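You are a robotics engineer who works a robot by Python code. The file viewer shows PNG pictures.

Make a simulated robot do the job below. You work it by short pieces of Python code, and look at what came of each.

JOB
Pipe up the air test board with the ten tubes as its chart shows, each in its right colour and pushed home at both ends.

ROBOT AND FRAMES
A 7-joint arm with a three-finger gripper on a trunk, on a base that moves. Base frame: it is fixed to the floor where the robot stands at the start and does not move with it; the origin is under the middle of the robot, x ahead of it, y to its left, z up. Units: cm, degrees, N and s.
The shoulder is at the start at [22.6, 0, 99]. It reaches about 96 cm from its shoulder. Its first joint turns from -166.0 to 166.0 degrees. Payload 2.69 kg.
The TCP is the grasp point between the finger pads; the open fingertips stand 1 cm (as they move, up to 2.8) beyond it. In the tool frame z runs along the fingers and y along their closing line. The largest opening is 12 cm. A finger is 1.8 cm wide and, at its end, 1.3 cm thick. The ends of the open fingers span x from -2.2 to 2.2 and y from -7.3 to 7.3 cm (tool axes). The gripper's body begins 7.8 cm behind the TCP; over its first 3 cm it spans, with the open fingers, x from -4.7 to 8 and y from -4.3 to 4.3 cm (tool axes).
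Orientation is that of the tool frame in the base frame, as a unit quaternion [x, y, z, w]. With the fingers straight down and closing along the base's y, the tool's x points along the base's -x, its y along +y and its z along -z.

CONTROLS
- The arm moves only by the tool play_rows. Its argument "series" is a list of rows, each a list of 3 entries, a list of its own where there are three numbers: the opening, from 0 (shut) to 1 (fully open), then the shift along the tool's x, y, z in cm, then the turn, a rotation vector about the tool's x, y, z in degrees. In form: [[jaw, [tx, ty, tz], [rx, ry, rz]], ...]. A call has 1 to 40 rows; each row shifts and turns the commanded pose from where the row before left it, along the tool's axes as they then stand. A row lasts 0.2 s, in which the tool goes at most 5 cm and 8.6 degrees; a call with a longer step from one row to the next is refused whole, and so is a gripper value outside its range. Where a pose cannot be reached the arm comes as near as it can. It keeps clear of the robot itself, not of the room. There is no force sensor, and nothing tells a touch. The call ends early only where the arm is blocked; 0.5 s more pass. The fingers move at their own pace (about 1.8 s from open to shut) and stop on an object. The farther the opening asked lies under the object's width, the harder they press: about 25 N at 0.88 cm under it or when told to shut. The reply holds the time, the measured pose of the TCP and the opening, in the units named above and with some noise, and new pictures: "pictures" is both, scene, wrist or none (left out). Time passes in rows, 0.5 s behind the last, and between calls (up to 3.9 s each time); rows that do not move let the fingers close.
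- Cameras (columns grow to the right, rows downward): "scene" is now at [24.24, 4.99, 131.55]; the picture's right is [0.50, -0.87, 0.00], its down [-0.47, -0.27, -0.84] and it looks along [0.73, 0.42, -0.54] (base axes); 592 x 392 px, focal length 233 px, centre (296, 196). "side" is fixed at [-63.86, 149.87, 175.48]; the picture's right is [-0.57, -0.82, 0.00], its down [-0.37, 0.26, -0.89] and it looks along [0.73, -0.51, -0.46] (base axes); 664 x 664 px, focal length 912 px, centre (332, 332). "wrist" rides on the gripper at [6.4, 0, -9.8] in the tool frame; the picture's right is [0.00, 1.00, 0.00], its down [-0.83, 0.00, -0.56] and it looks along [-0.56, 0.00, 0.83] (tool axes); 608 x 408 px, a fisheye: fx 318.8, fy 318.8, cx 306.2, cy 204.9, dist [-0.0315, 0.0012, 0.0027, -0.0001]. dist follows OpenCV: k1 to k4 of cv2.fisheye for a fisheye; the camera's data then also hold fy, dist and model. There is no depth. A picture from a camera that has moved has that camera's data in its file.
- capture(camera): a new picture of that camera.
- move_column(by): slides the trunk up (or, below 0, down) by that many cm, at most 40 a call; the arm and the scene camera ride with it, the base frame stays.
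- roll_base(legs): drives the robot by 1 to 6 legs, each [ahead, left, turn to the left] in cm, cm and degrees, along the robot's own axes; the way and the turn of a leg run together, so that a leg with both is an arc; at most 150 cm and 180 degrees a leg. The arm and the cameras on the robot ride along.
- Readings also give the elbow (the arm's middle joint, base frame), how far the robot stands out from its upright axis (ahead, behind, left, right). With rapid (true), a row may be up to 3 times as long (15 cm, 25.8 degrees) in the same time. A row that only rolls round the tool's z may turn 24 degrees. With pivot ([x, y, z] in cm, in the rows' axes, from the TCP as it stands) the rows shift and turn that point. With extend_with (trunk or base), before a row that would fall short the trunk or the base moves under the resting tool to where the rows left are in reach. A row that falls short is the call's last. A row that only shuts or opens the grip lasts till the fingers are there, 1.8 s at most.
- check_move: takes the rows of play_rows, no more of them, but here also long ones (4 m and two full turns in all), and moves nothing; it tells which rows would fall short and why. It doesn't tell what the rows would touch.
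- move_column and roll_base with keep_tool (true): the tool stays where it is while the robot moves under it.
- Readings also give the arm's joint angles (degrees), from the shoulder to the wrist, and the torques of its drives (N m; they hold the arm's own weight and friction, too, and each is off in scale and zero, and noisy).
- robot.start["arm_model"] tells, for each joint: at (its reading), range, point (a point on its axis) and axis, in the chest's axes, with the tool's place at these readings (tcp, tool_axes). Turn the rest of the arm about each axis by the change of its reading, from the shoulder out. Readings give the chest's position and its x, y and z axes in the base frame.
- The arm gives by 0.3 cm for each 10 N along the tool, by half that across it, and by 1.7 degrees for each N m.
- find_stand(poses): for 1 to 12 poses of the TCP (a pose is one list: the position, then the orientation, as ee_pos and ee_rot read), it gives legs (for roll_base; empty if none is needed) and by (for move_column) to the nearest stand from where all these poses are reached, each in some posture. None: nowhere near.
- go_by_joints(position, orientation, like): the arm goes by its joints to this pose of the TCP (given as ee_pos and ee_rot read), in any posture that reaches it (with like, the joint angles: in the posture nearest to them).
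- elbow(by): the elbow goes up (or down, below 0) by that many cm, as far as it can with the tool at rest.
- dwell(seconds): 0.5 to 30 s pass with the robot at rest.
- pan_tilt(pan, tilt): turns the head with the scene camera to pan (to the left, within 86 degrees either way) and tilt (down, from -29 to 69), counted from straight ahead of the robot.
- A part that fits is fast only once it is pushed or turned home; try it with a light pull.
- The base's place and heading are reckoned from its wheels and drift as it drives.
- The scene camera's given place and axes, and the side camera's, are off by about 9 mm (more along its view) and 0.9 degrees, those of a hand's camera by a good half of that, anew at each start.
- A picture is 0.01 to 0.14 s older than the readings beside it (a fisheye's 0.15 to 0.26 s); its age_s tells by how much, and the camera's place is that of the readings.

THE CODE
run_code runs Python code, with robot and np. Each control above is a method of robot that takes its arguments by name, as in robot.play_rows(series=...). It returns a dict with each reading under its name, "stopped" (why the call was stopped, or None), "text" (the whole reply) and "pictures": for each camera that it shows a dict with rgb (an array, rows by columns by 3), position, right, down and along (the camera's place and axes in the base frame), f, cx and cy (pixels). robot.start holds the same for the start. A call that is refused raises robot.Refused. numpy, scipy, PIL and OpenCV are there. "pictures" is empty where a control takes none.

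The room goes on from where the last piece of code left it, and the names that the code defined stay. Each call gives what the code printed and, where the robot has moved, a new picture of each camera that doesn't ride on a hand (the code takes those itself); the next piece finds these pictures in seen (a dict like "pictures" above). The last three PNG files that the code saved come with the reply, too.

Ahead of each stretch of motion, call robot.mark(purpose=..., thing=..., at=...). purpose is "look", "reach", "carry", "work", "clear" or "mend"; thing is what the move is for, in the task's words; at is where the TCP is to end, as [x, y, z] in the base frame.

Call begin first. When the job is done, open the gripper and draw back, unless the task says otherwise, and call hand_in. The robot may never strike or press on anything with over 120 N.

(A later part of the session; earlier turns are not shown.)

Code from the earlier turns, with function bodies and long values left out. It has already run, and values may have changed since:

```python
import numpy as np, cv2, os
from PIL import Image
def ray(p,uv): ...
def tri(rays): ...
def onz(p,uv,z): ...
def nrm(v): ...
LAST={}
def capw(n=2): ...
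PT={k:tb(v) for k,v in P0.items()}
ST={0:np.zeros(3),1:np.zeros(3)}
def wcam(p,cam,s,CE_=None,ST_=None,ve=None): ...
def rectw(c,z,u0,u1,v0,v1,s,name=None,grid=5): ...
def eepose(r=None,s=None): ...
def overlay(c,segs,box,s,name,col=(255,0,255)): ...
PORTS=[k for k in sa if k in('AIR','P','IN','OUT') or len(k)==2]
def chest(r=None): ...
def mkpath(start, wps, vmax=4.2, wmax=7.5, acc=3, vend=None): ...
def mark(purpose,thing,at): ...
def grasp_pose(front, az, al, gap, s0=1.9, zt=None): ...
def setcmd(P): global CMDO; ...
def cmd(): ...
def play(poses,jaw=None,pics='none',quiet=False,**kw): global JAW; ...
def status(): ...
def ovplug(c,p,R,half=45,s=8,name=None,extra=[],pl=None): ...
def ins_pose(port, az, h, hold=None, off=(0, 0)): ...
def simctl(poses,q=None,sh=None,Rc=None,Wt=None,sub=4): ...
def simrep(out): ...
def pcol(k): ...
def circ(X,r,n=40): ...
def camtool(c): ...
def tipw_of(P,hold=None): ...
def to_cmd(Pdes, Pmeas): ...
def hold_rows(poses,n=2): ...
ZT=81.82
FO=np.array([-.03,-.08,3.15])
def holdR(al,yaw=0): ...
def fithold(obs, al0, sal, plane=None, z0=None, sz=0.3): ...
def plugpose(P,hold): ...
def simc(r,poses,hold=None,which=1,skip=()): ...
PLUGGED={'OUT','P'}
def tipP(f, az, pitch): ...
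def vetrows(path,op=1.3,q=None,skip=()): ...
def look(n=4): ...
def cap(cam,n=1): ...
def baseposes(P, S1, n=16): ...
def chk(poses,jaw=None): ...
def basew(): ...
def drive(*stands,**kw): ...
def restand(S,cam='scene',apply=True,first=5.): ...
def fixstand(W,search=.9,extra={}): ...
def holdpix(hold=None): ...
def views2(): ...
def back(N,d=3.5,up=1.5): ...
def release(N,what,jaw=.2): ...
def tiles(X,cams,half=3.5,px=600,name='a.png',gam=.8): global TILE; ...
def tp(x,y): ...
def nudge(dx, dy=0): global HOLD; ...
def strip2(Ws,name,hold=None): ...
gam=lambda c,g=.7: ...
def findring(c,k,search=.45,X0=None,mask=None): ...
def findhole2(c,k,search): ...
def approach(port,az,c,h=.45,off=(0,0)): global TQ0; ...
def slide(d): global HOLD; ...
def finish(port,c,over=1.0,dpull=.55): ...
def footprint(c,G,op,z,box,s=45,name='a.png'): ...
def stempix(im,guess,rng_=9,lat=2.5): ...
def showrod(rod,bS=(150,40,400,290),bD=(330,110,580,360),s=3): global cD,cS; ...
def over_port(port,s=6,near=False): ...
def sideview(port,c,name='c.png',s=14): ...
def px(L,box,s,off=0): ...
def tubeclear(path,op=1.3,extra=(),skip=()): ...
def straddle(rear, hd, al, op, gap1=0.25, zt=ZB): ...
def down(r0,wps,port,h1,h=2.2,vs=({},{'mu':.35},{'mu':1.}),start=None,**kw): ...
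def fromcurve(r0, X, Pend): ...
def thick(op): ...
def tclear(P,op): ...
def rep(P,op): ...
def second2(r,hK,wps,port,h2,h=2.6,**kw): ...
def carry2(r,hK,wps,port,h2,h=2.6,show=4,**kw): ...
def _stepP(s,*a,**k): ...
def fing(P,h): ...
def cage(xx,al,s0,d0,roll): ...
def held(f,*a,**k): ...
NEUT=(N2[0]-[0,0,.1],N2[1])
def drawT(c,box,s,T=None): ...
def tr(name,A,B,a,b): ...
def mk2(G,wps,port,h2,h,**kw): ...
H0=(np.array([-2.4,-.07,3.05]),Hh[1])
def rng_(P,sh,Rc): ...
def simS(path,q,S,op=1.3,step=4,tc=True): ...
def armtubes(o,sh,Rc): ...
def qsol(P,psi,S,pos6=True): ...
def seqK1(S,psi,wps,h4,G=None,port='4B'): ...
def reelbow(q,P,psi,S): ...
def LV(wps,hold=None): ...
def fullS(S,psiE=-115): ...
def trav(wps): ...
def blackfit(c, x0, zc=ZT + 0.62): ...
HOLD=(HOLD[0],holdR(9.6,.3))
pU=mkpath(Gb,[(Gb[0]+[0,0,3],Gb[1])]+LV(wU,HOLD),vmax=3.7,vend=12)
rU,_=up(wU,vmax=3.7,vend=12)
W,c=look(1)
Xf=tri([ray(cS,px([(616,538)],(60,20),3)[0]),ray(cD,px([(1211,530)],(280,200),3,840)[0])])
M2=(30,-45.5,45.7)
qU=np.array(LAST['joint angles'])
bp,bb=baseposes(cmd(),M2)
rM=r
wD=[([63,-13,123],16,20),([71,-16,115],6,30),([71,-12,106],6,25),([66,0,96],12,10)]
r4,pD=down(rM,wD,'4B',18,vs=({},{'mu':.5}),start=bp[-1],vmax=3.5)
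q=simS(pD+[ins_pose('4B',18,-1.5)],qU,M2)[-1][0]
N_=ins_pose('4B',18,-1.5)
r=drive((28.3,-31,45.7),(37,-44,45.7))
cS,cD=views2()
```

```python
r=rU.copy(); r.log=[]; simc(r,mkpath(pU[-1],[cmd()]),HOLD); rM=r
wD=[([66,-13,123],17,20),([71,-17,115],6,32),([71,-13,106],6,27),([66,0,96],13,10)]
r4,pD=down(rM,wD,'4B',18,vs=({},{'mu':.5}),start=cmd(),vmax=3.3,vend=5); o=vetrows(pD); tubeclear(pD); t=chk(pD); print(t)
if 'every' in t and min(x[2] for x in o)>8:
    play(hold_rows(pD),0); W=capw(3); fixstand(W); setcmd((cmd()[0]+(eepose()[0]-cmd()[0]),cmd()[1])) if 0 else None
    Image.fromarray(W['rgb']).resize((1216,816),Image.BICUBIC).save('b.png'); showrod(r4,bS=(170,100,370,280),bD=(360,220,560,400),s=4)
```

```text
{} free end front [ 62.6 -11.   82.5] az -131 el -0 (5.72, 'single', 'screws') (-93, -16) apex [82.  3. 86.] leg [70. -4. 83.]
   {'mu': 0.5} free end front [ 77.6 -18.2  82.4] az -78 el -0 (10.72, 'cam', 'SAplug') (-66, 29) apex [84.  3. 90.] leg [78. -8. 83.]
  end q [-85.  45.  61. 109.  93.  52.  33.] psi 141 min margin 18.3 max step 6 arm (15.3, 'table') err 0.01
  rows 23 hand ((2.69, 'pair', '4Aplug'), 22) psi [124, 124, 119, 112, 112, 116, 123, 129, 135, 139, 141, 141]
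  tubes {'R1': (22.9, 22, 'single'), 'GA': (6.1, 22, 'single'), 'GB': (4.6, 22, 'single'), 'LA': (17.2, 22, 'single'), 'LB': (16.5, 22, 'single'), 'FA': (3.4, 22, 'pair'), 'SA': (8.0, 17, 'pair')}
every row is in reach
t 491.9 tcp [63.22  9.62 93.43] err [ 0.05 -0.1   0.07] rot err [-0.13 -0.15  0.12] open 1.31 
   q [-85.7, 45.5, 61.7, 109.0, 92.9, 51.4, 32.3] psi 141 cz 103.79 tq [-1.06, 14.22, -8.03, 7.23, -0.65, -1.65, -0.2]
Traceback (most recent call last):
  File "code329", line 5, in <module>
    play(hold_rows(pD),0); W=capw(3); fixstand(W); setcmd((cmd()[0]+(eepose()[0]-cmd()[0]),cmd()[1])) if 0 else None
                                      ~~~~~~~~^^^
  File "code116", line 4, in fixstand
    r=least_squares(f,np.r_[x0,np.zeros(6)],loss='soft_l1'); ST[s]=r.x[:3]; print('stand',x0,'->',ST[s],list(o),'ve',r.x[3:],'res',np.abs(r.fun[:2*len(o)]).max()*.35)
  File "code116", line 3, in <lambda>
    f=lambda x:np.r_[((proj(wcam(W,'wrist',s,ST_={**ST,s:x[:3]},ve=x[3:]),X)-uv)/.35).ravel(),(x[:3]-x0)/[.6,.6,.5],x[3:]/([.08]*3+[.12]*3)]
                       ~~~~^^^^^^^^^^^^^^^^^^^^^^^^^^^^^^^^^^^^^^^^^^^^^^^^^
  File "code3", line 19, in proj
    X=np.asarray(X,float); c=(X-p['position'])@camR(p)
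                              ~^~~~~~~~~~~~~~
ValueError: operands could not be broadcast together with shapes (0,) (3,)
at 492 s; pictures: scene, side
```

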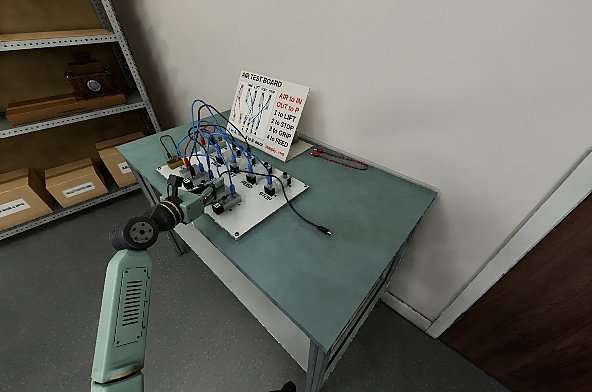

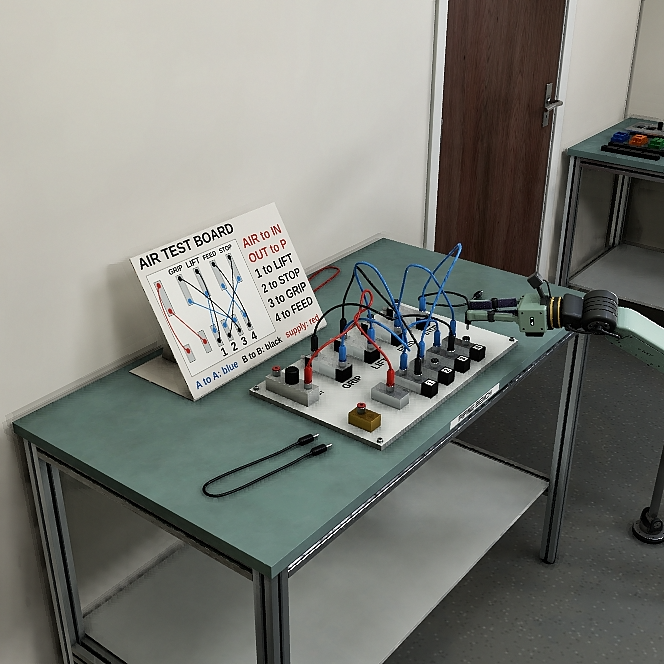

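```python
c=wcam(W,'wrist',max(ST)); ex={}
for k in ['4B','2B','SB','FB','AIR']:
    h=findring(c,k,.9) if pcol(k)=='black' else findhole2(c,k,.9)
    print(k,None if h is None else (np.round(h[0],1),round(h[1],2),np.round(h[2][:2],2)))
    if h is not None and h[1]>.75: ex[k]=h[0]
overlay(gam(c),[circ(PT[k],.8) for k in PORTS],(0,0,608,408),2,'a.png')
```

```text
4B (array([309.8, 240.4]), 0.95, array([ 0.28, -0.05]))
2B (array([152.9, 200.1]), 0.86, array([ 0.12, -0.05]))
SB (array([411.8, 108.8]), 0.31, array([-0.8 ,  0.08]))
FB (array([329.4,  92.4]), 0.1, array([-0.2 , -0.22]))
AIR (array([ 39.4, 156.1]), 0.82, array([-0.15, -0.45]))
at 492 s; pictures: a.png
```

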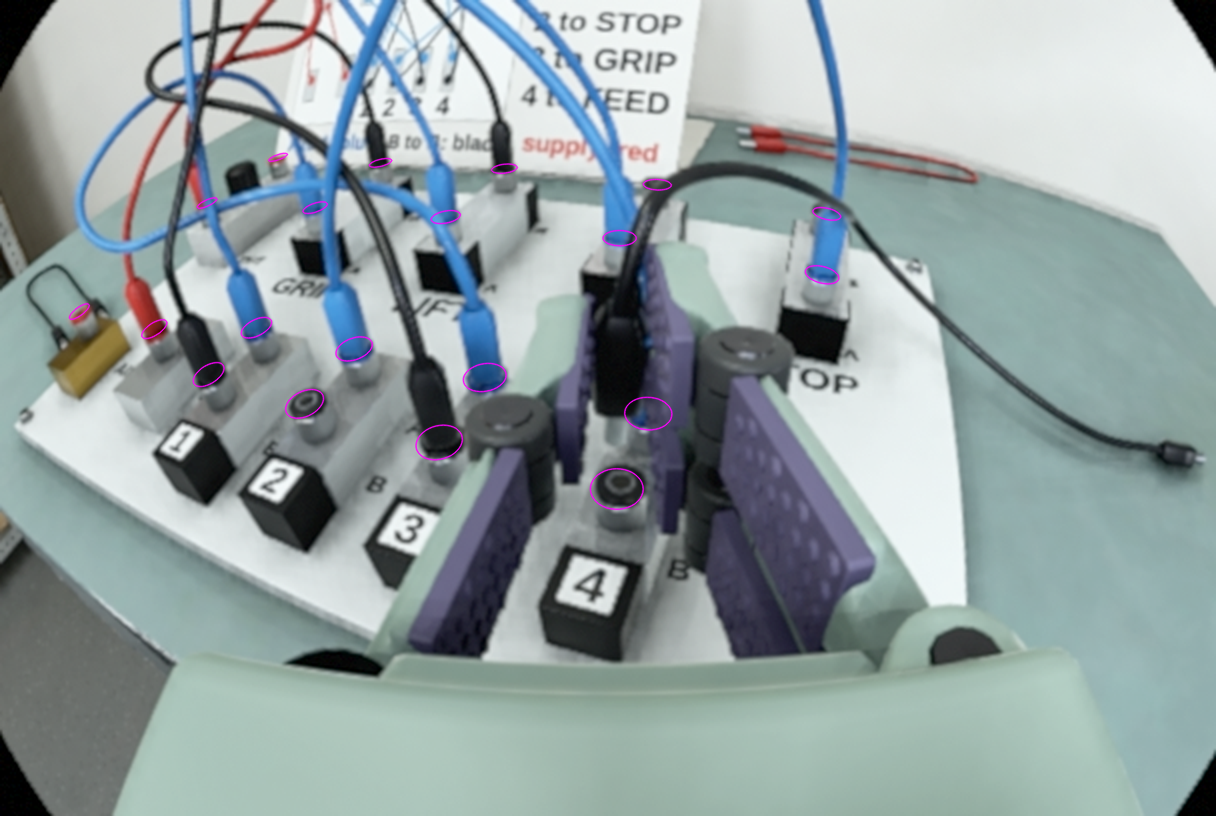

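```python
fixstand(W,extra={k:ex[k] for k in('4B','2B')}); status()
W,c=over_port('4B'); sideview('4B',c)
```

```text
stand [-1.57  1.74  0.2 ] -> [-1.67  1.71 -0.4 ] ['4B', '2B'] ve [-0.    0.01  0.   -0.    0.01  0.02] res 0.06963081516715874
t 491.9 tcp [62.94  9.7  93.43] err [ 0.05 -0.1   0.07] rot err [-0.13 -0.15  0.12] open 1.31 
   q [-85.7, 45.5, 61.7, 109.0, 92.9, 51.4, 32.3] psi 141 cz 103.79 tq [-1.06, 14.22, -8.03, 7.23, -0.65, -1.65, -0.2]
no marks seen
  4B ncc 0.95 [0.03 0.  ]
seen ['4B'] corr [-0.01  0.02 -0.   -0.01 -0.    0.  ] res 0.00
tip rel 4B [-0.34  0.06  2.18] axis [-0.  0. -1.]
stem seen minus model {'front': array([1. , 0.5]), 'tip': array([1.01, 0.4 ])}
at 492 s; pictures: b.png, a.png, c.png
```

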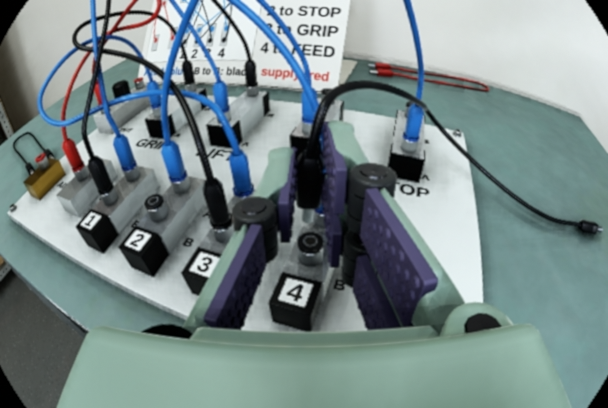

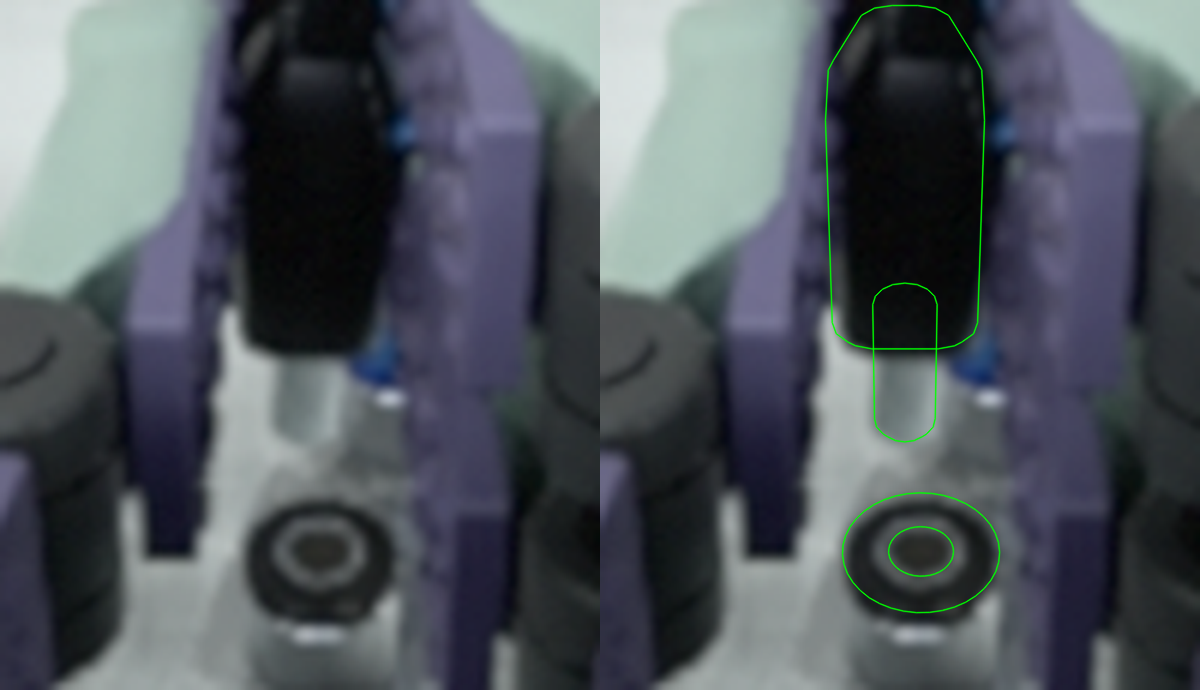

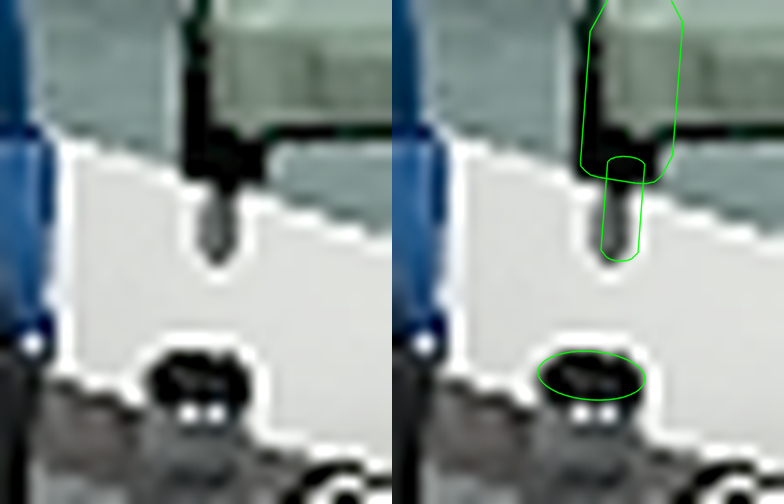

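```python
nudge(.5,.3); slide(-.13)
mark('work','push black tube end home in 4B',ins_pose('4B',18,-1.5)[0])
W,c,ok=approach('4B',18,c); sideview('4B',c); print(ok)
```

```text
HOLD [-2.33 -0.15  3.27]
home clearance [(0.15, 'pair', '4B'), (1.33, 'pair', 'valve4'), (2.16, 'pair', '4Aplug')]
no marks seen
  4B ncc 0.94 [-0.05 -0.28]
seen ['4B'] corr [-0.22 -0.08  0.01  0.04 -0.08  0.01] res 0.01
tip rel 4B [0.12 0.   0.47] axis [ 0. -0. -1.]
True
at 493 s; pictures: scene, side, a.png, c.png
```

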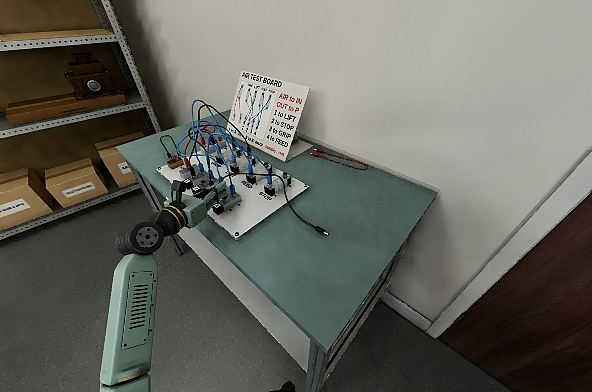

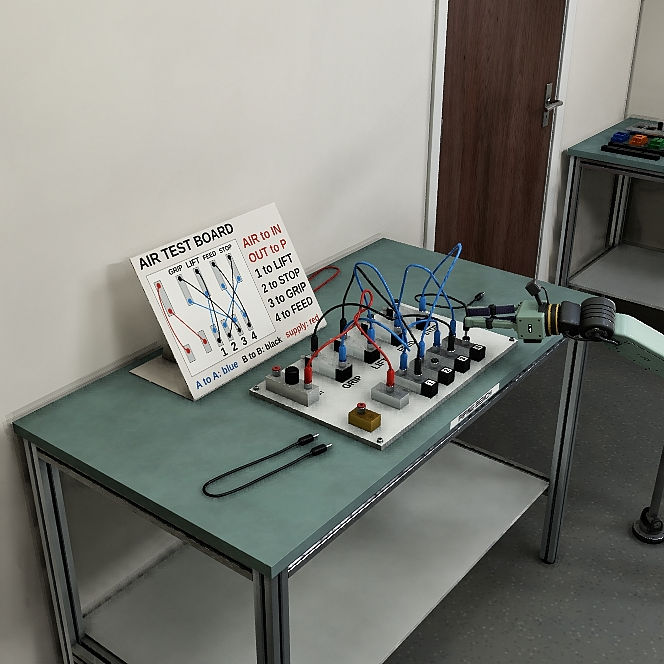

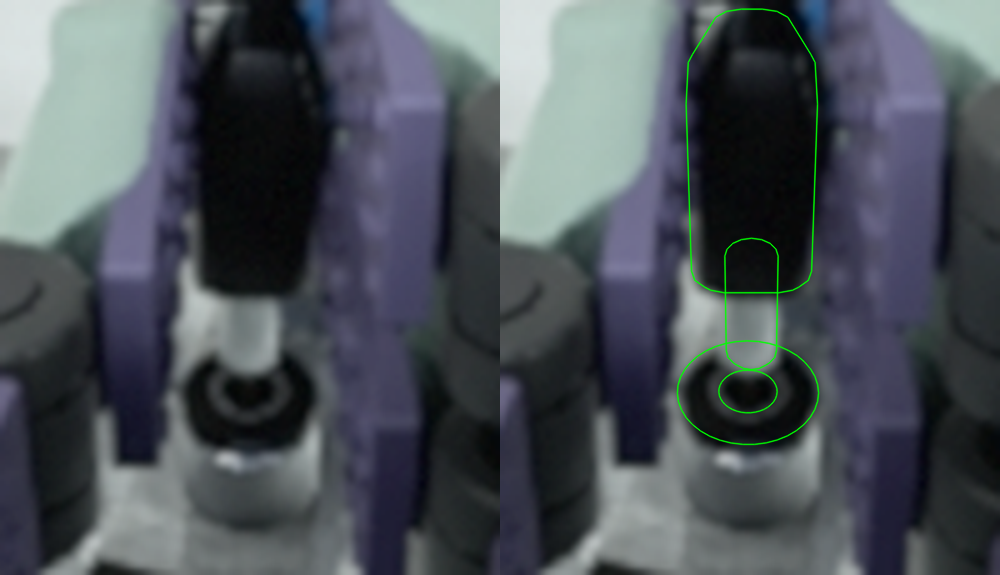

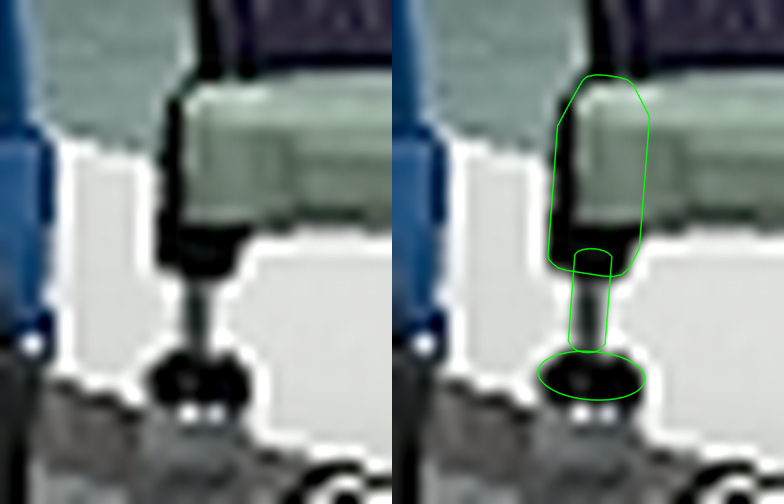

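```python
finish('4B',c,over=1.0,dpull=.35)
```

```text
entered: F [ 1.43 -0.72  3.57]
pushed: F [ 1.92  1.57 17.71] ee z 89.90 err [-0.   -0.24  1.14]
no marks seen
tip rel [-0.16 -0.13 -1.64]
pull: up 1.51 F [ -1.26  -0.2  -11.07] ee z 90.01
at 497 s; pictures: scene, side, b.png
```

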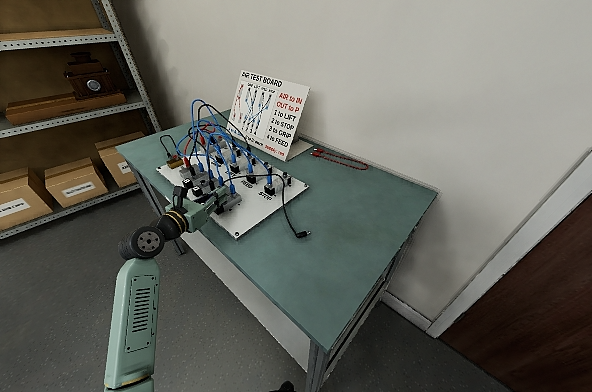

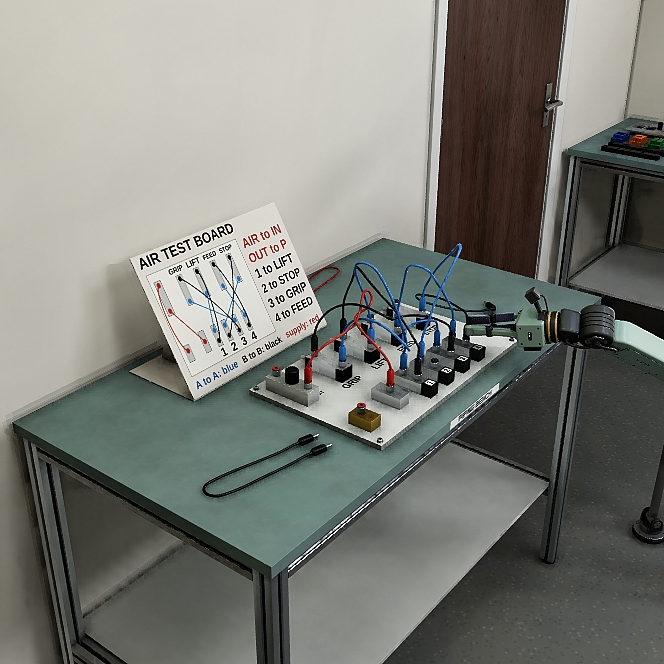

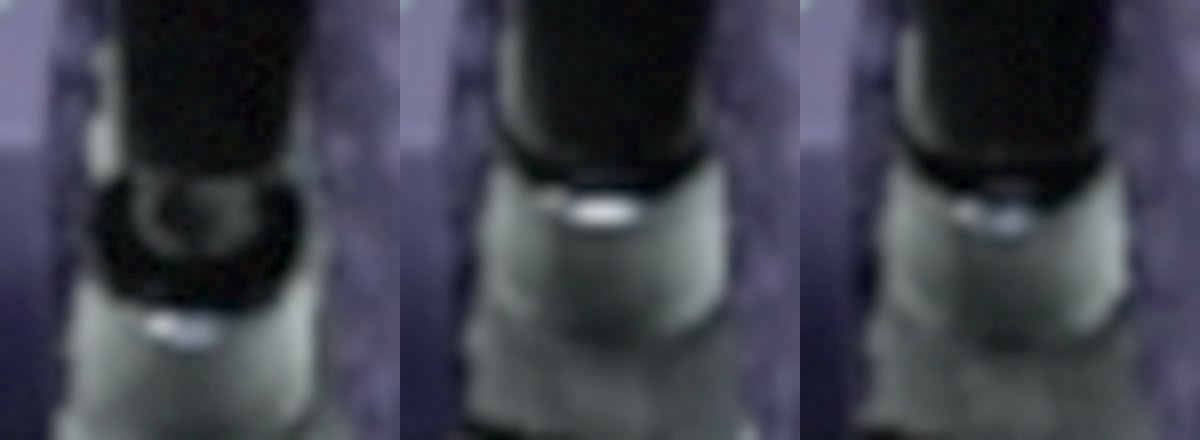

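```python
W2=capw(4); strip2([W2],'b.png'); print(NEUT[0],cmd()[0],eepose()[0])
cS,cD=views2(); rectw(cS,ZT+.6,56,96,-26,14,20,'a.png')
```

```text
[63.03  9.72 89.87] [63.03  9.72 90.27] [63.12  9.64 90.01]
at 497 s; pictures: b.png, a.png
```

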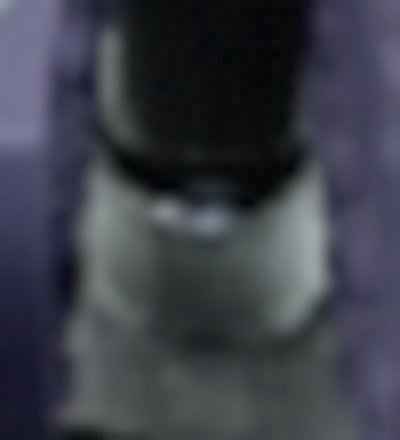

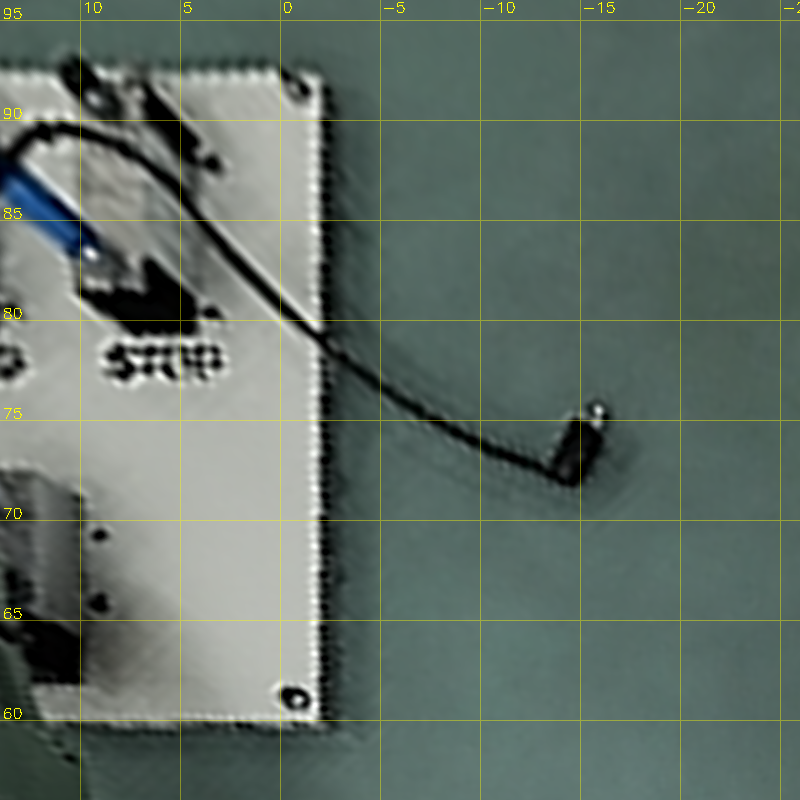

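```python
PLUGGED.add('4B')
W,c=look(3); print(np.round(onz(c,np.array([590,232]),82.4),1)); Image.fromarray(W['rgb']).resize((1216,816),Image.BICUBIC).save('b.png')
```

```text
[ 74.3 -14.6  82.4]
at 497 s; pictures: b.png
```

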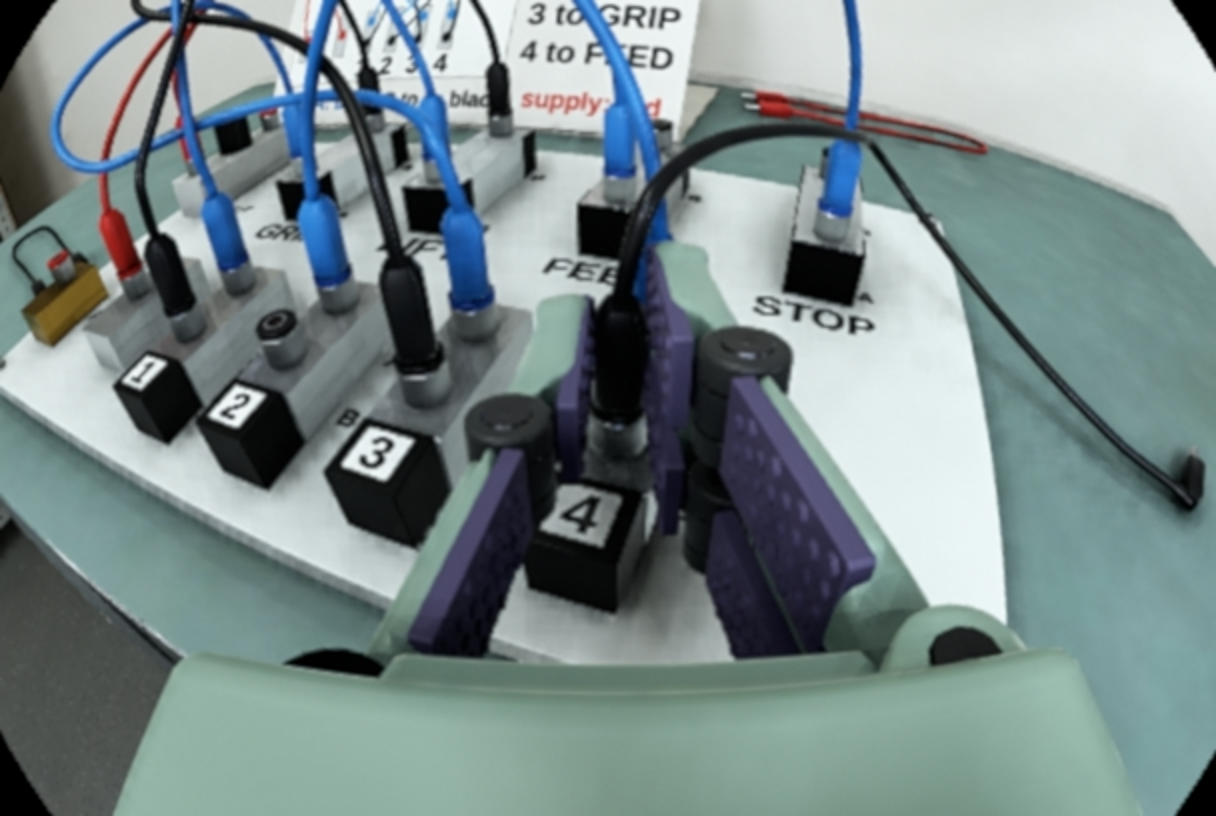

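```python
rear=np.array([72.,-14.2,ZT+.62]); G=straddle(rear,112,9.5,4.2,zt=ZT-.08); pre=(G[0]-G[1][:,2]*7,G[1])
N=NEUT
pth=mkpath(N,[back(N),tipP([62,2,96],30,35),tipP([68,-10,94],75,75),pre],wmax=7.8); o=vetrows(pth,op=2.4); tubeclear(pth,3); simrep(simctl(mkpath(pre,[G]),o[-1][0]))
t=chk([N]+pth); print(t)
if 'every' in t and min(x[2] for x in o)>2:
    release(N,'black tube end in 4B',.19)
    mark('reach','free end of the black tube, for FEED B',G[0]); play(hold_rows(pth),list(np.interp(np.arange(len(pth)+2),[0,5,12],[.19,.19,.35])))
    W,c=look(3); Image.fromarray(W['rgb']).save('b.png'); footprint(gam(c),G,4.2,ZT+.6,(65,81,-21,-5),50,'a.png')
```

```text
end q [ -47.   83.   66.  102.   84.  110. -123.] psi 111 min margin 0.1 max step 15 arm (14.4, 'table') err 0.00
  rows 21 hand ((0.59, 'pair', '4Bplug'), 0) psi [143, 141, 132, 123, 115, 108, 105, 104, 107, 110, 111]
  tubes {'R1': (26.7, 2, 'single'), 'GA': (10.3, 2, 'single'), 'GB': (8.0, 2, 'single'), 'LA': (20.2, 2, 'single'), 'LB': (19.1, 2, 'single'), 'FA': (7.6, 2, 'single'), 'SA': (10.0, 19, 'cam')}
  end q [ -48.   77.   72.  106.   90.  105. -123.] psi 111 min margin 5.5 max step 2 arm (13.6, 'table') err 0.00
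every row is in reach
at 497 s; pictures: scene, side
```

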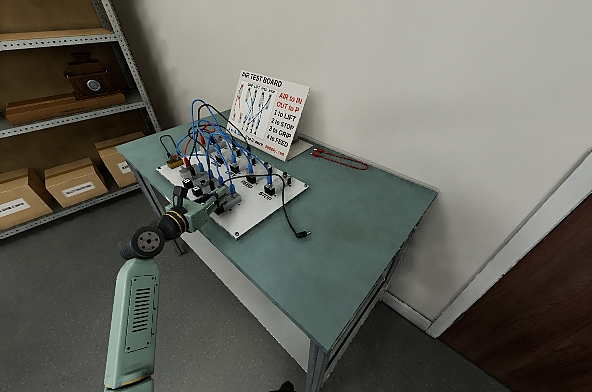

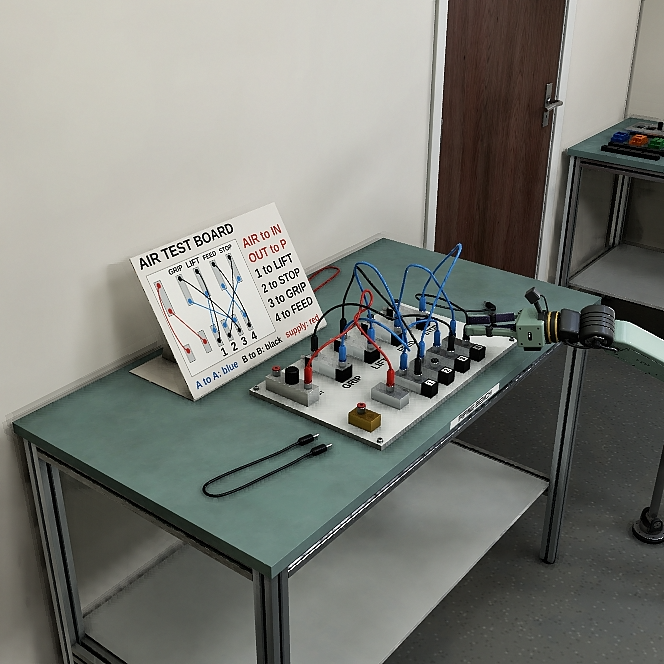

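```python
best=None
for w in [[([62,3,96],40,20),([68,-6,96],85,50)],[([63,4,96],45,15),([70,-4,96],90,45)],[([62,2,95],35,30),([69,-7,95],90,60)],[([63,4,95],45,10),([71,-2,96],85,35),([72,-10,93],105,70)]]:
    p=mkpath(N,[back(N)]+[tipP(*x) for x in w]+[pre],wmax=7.8); o=vetrows(p,op=2.6); tubeclear(p,3); m=min(x[2] for x in o)
    if best is None or m>best[0]: best=(m,p,o)
print(best[0])
```

```text
end q [ -48.   84.   68.  102.   82.  108. -123.] psi 109 min margin 0.1 max step 19 arm (14.4, 'table') err 0.01
  rows 22 hand ((0.66, 'pair', '4Bplug'), 0) psi [143, 143, 141, 137, 130, 111, 93, 90, 96, 103, 108]
  tubes {'R1': (26.6, 2, 'single'), 'GA': (10.2, 2, 'single'), 'GB': (7.9, 2, 'single'), 'LA': (20.1, 2, 'single'), 'LB': (19.0, 2, 'single'), 'FA': (7.6, 2, 'pair'), 'SA': (10.0, 21, 'cam')}
  end q [ -48.   85.   68.  102.   82.  108. -123.] psi 108 min margin 0.1 max step 24 arm (12.4, 'table') err 0.02
  rows 22 hand ((0.7, 'pair', '4Bplug'), 0) psi [143, 144, 146, 144, 136, 105, 88, 86, 94, 102, 107]
  tubes {'R1': (26.6, 2, 'single'), 'GA': (10.2, 2, 'single'), 'GB': (7.9, 2, 'single'), 'LA': (20.1, 2, 'single'), 'LB': (19.0, 2, 'single'), 'FA': (7.5, 2, 'pair'), 'SA': (8.3, 10, 'pair')}
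  end q [ -48.   84.   67.  102.   83.  108. -123.] psi 109 min margin 0.2 max step 16 arm (14.4, 'table') err 0.01
  rows 22 hand ((0.66, 'pair', '4Bplug'), 0) psi [143, 142, 136, 129, 122, 117, 103, 93, 97, 104, 109]
  tubes {'R1': (26.6, 2, 'single'), 'GA': (10.2, 2, 'single'), 'GB': (7.9, 2, 'single'), 'LA': (20.2, 2, 'single'), 'LB': (19.0, 2, 'single'), 'FA': (7.6, 2, 'single'), 'SA': (10.0, 21, 'cam')}
  end q [ -48.   84.   67.  102.   83.  109. -123.] psi 110 min margin 0.1 max step 69 arm (11.6, 'table') err 0.19
  rows 23 hand ((0.68, 'pair', '4Bplug'), 0) psi [143, 144, 150, 153, 87, 88, 86, 86, 92, 99, 107, 110]
  tubes {'R1': (26.5, 2, 'single'), 'GA': (10.1, 2, 'single'), 'GB': (7.8, 2, 'single'), 'LA': (20.1, 2, 'single'), 'LB': (18.9, 2, 'single'), 'FA': (7.5, 2, 'pair'), 'SA': (6.6, 10, 'pair')}
0.2311399763365074
at 497 s; pictures: none, as the robot has not moved
```

```python
o=simctl(pth)
for x in o[::2]: print(np.round(x[0]).astype(int),round(x[1]),round(x[2]))
for w in [[([62,2,95],18,35),([68,-8,93],45,75)],[([62,2,95],15,30),([68,-8,93],30,70),([71,-12,91],75,92)]]:
    p=mkpath(N,[back(N)]+[tipP(*x) for x in w]+[pre],wmax=7.8); o=vetrows(p,op=2.6); tubeclear(p,3); print([round(x[2]) for x in o])
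```

```text
[-88  41  64 109  93  52  37] 143 38
[-93  44  64 117  97  56  26] 141 30
[-91  57  62 127 107  67  -2] 132 20
[-86  68  61 133 110  81 -25] 123 14
[-78  77  61 134 109  93 -47] 115 13
[-67  85  61 129 103 104 -67] 108 11
[-57  89  63 122  97 111 -83] 105 4
[-50  90  65 113  90 115 -97] 104 0
[ -47   88   66  107   86  114 -109] 107 1
[ -47   84   66  103   84  111 -119] 110 4
[ -47   83   66  102   84  110 -123] 111 5
  end q [ -51.   93.   75.  102.   75.   99. -121.] psi 97 min margin 10.1 max step 10 arm (14.4, 'table') err 0.01
  rows 23 hand ((0.68, 'pair', '4Bplug'), 0) psi [143, 141, 131, 121, 111, 103, 98, 96, 96, 96, 97, 97]
  tubes {'R1': (26.7, 2, 'single'), 'GA': (10.3, 2, 'single'), 'GB': (8.0, 2, 'single'), 'LA': (20.2, 2, 'single'), 'LB': (19.1, 2, 'single'), 'FA': (7.6, 2, 'single'), 'SA': (9.3, 18, 'cam')}
[38, 37, 31, 27, 25, 23, 21, 20, 21, 23, 19, 16, 14, 12, 11, 10, 10, 11, 12, 13, 14, 16, 16]
  end q [ -51.   95.   77.  102.   74.   97. -120.] psi 94 min margin 11.6 max step 10 arm (14.4, 'table') err 0.01
  rows 24 hand ((0.65, 'pair', '4Bplug'), 0) psi [143, 136, 122, 106, 97, 94, 94, 94]
  tubes {'R1': (26.8, 2, 'single'), 'GA': (10.4, 2, 'single'), 'GB': (8.1, 2, 'single'), 'LA': (20.3, 2, 'single'), 'LB': (19.2, 2, 'single'), 'FA': (7.7, 2, 'single'), 'SA': (9.3, 19, 'cam')}
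[38, 37, 31, 27, 25, 22, 20, 20, 21, 23, 21, 18, 15, 14, 13, 12, 12, 12, 13, 14, 15, 17, 18, 18]
at 497 s; pictures: none, as the robot has not moved
```

```python
pth=mkpath(N,[back(N),tipP([62,2,95],17,34),tipP([68,-8,93],42,74),pre],wmax=7.8); o=vetrows(pth,op=2.6)
t=chk([N]+pth); print(t)
if 'every' in t and min(x[2] for x in o)>4:
    release(N,'black tube end in 4B',.19)
    mark('reach','free end of the black tube, for FEED B',G[0]); play(hold_rows(pth),list(np.interp(np.arange(len(pth)+2),[0,5,12],[.19,.19,.35])))
    W,c=look(3); Image.fromarray(W['rgb']).save('b.png'); footprint(gam(c),G,4.2,ZT+.6,(65,81,-21,-5),50,'a.png')
```

```text
end q [ -51.   94.   76.  102.   75.   98. -121.] psi 96 min margin 10.6 max step 10 arm (14.4, 'table') err 0.01
  rows 23 hand ((0.68, 'pair', '4Bplug'), 0) psi [143, 141, 131, 121, 111, 102, 97, 96, 95, 96, 96, 96]
every row is in reach
t 503.0 tcp [ 72.92 -12.61  92.3 ] err [0.14 0.03 0.16] rot err [0.03 0.26 0.14] open 4.24 
   q [-52.4, 102.6, 82.9, 102.3, 67.8, 89.7, -117.7] psi 84 cz 103.82 tq [-0.47, 15.48, -11.48, -1.64, -0.12, 0.02, -0.1]
at 503 s; pictures: scene, side, b.png, a.png
```

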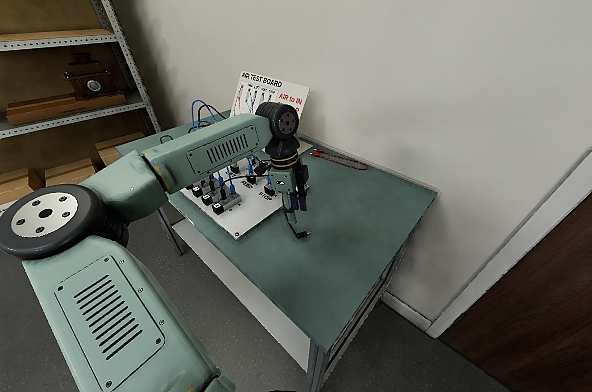

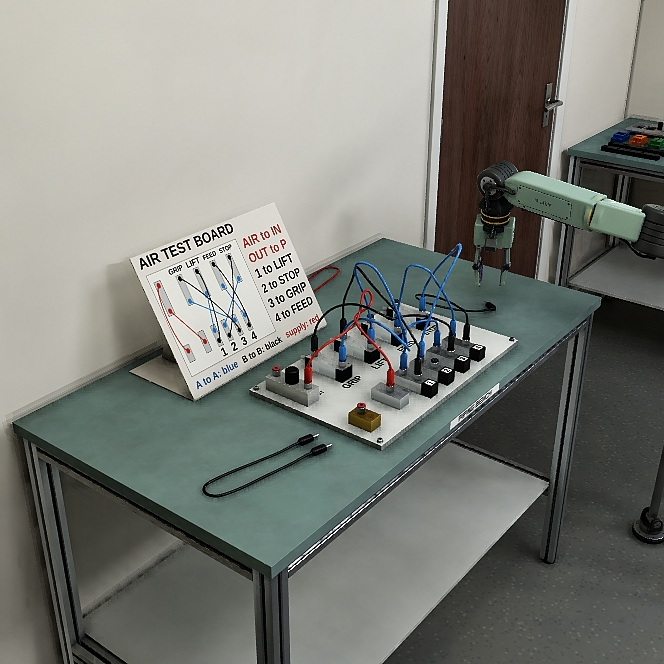

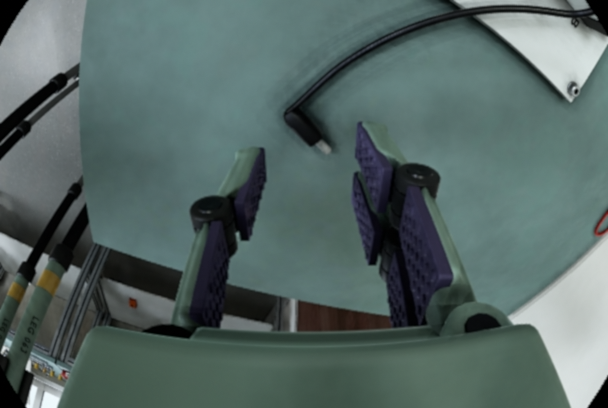

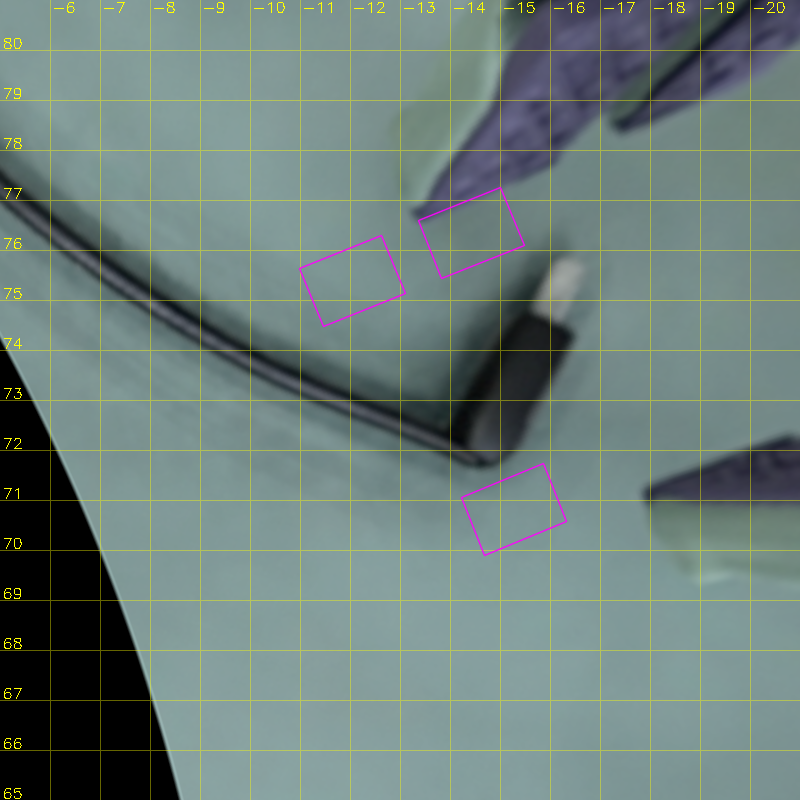

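```python
hd=121; rear=np.array([71.85,-14.68,ZT+.62])+.2*np.array([np.cos(np.radians(hd)),np.sin(np.radians(hd)),0])
G=straddle(rear,hd,9.5,4.2,gap1=.4,zt=ZT-.08); footprint(gam(c),G,4.2,ZT+.6,(65,81,-21,-5),50,'b.png')
Gc=to_cmd(G,camtool(c)); Gc=(np.r_[Gc[0][:2],G[0][2]],G[1])
p=mkpath(cmd(),[(Gc[0]-Gc[1][:,2]*3,Gc[1]),Gc],vmax=2.6,vend=7); vetrows(p,4.2)
play(p,.35,quiet=True)
E=(Gc[0]-Gc[1][:,1]*.4,Gc[1]); play([(Gc[0]+(E[0]-Gc[0])*t,Gc[1]) for t in(.25,.5,.75,1,1)],[.3,.25,.2,.16,.16])
W,c=look(3); tiles(camtool(c)[0]+camtool(c)[1]@FO,[c],4.5,800,'a.png',.6)
```

```text
end q [ -54.   99.   90.  108.   74.   82. -129.] psi 83 min margin 21.6 max step 4 arm (20.6, 'screws') err 0.01
  rows 8 hand ((-0.05, 'pair', 'table'), 7) psi [84, 84, 83, 83, 83, 83, 83, 83]
t 507.0 tcp [ 72.47 -13.92  85.27] err [ 0.07 -0.02  0.04] rot err [0.05 0.06 0.06] open 1.97 
   q [-54.0, 99.4, 89.7, 108.5, 73.7, 81.4, -129.0] psi 83 cz 103.83 tq [0.23, 14.75, -10.33, -0.15, -0.16, -0.18, -0.17]
at 507 s; pictures: scene, side, b.png, a.png
```

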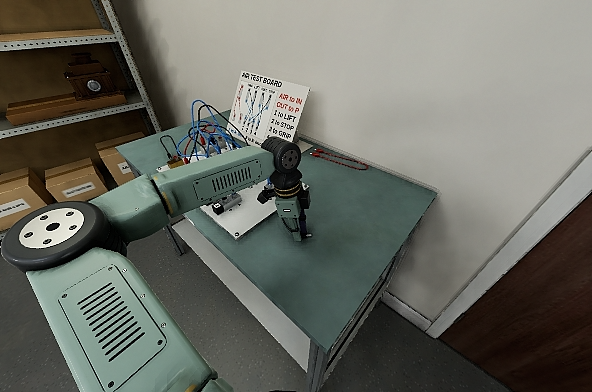

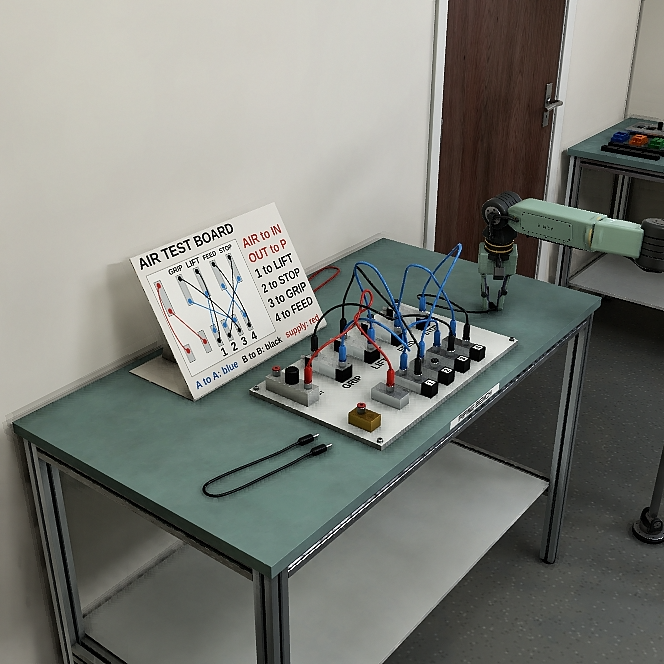

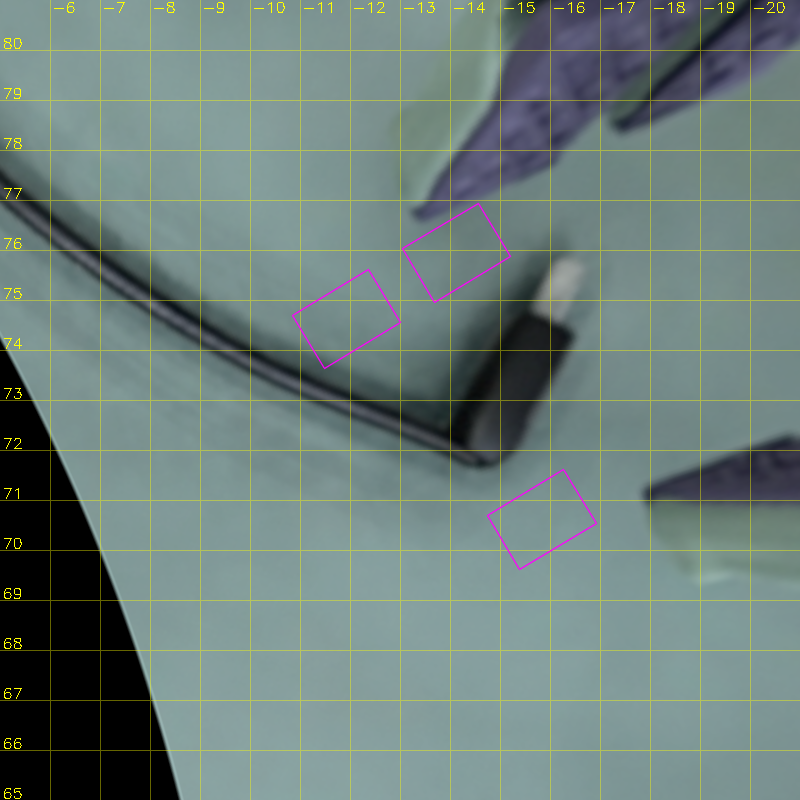

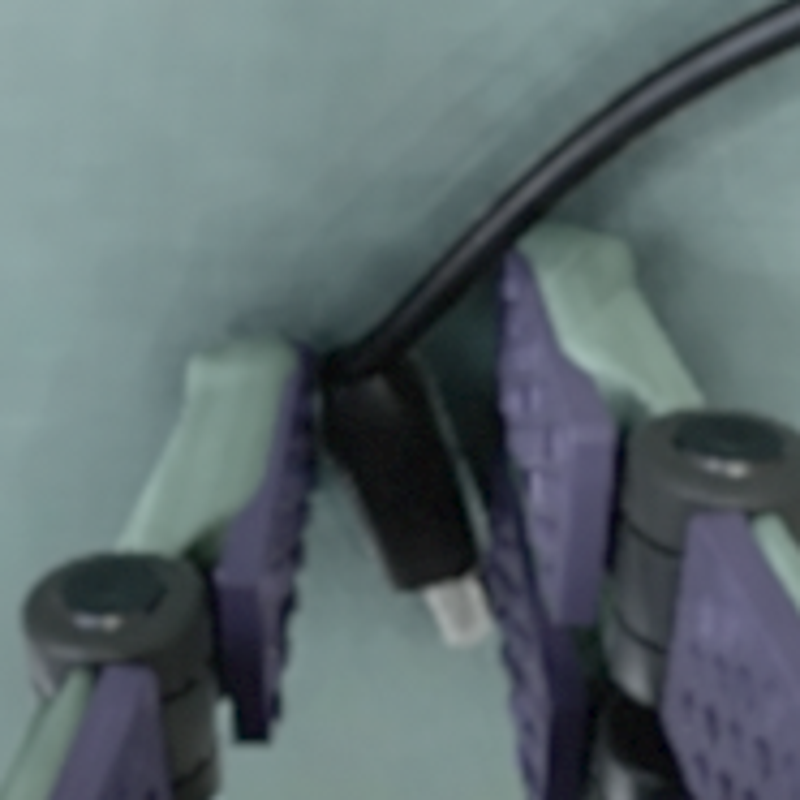

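```python
P=camtool(c); dz=np.mean([eepose()[0][2],cmd()[0][2]])-P[0][2]; print('dz',dz)
F=onz(c,tp(437,585)[1],ZT+.62+.59-dz); Tq=onz(c,tp(470,645)[1],ZT+.62+.24-dz); Rm=onz(c,tp(360,372)[1],ZT+.62+.3-dz)
for X in (F,Tq,Rm): print(np.round(P[1].T@(X-[0,0,X[2]-(ZT+.62-dz)]-P[0]),2))
```

```text
dz -0.03692066731628074
[-2.04  0.33  3.19]
[-3.38  0.79  3.41]
[ 0.72 -0.55  2.73]
at 507 s; pictures: none, as the robot has not moved
```

```python
C=cmd(); bk=nrm(C[1][:,0]*[1,1,0]); E=(C[0]+bk*.3,C[1])
play([C,E,E],[.2,.2,.2],quiet=True); play([E],[0])
Wb,cb=look(4); Gb=cmd(); P=camtool(cb); Pz=(np.r_[P[0][:2],(P[0][2]+eepose()[0][2]+Gb[0][2])/3],P[1])
h0=(np.array([-2.35,-.1,3.2]),holdR(9.5)); ob=stempix(cb['rgb'],holdpix(h0)['front']); print(ob); ob['tip']=(ob['tip']+3*(ob['front']+[0,13.4]))/4
HOLD=fithold(ob,9.5,.7,plane=(Pz,ZT+.62,.06)); hp=plugpose(P,HOLD)
Image.fromarray(np.hstack([cv2.resize(ovplug(gam(cb,.55),*hp,55,5),(600,600))])).save('a.png')
```

```text
t 508.9 tcp [ 72.23 -13.68  85.33] err [-0.01 -0.03  0.1 ] rot err [0.05 0.06 0.06] open 1.3 
   q [-54.4, 99.3, 89.7, 108.5, 73.6, 81.5, -128.6] psi 83 cz 103.82 tq [-0.76, 14.8, -10.05, -0.88, 0.02, -0.11, -0.16]
{'front': array([310.23, 200.99]), 'tip': array([310.23, 215.74])}
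hold [-1.78 -0.02  3.16 10.4   0.71] +- [0.05 0.02 0.07 0.6  0.98] res [ 0.05 -1.38 -0.05  1.56  1.28  0.24 -0.31]
at 509 s; pictures: scene, side, a.png
```

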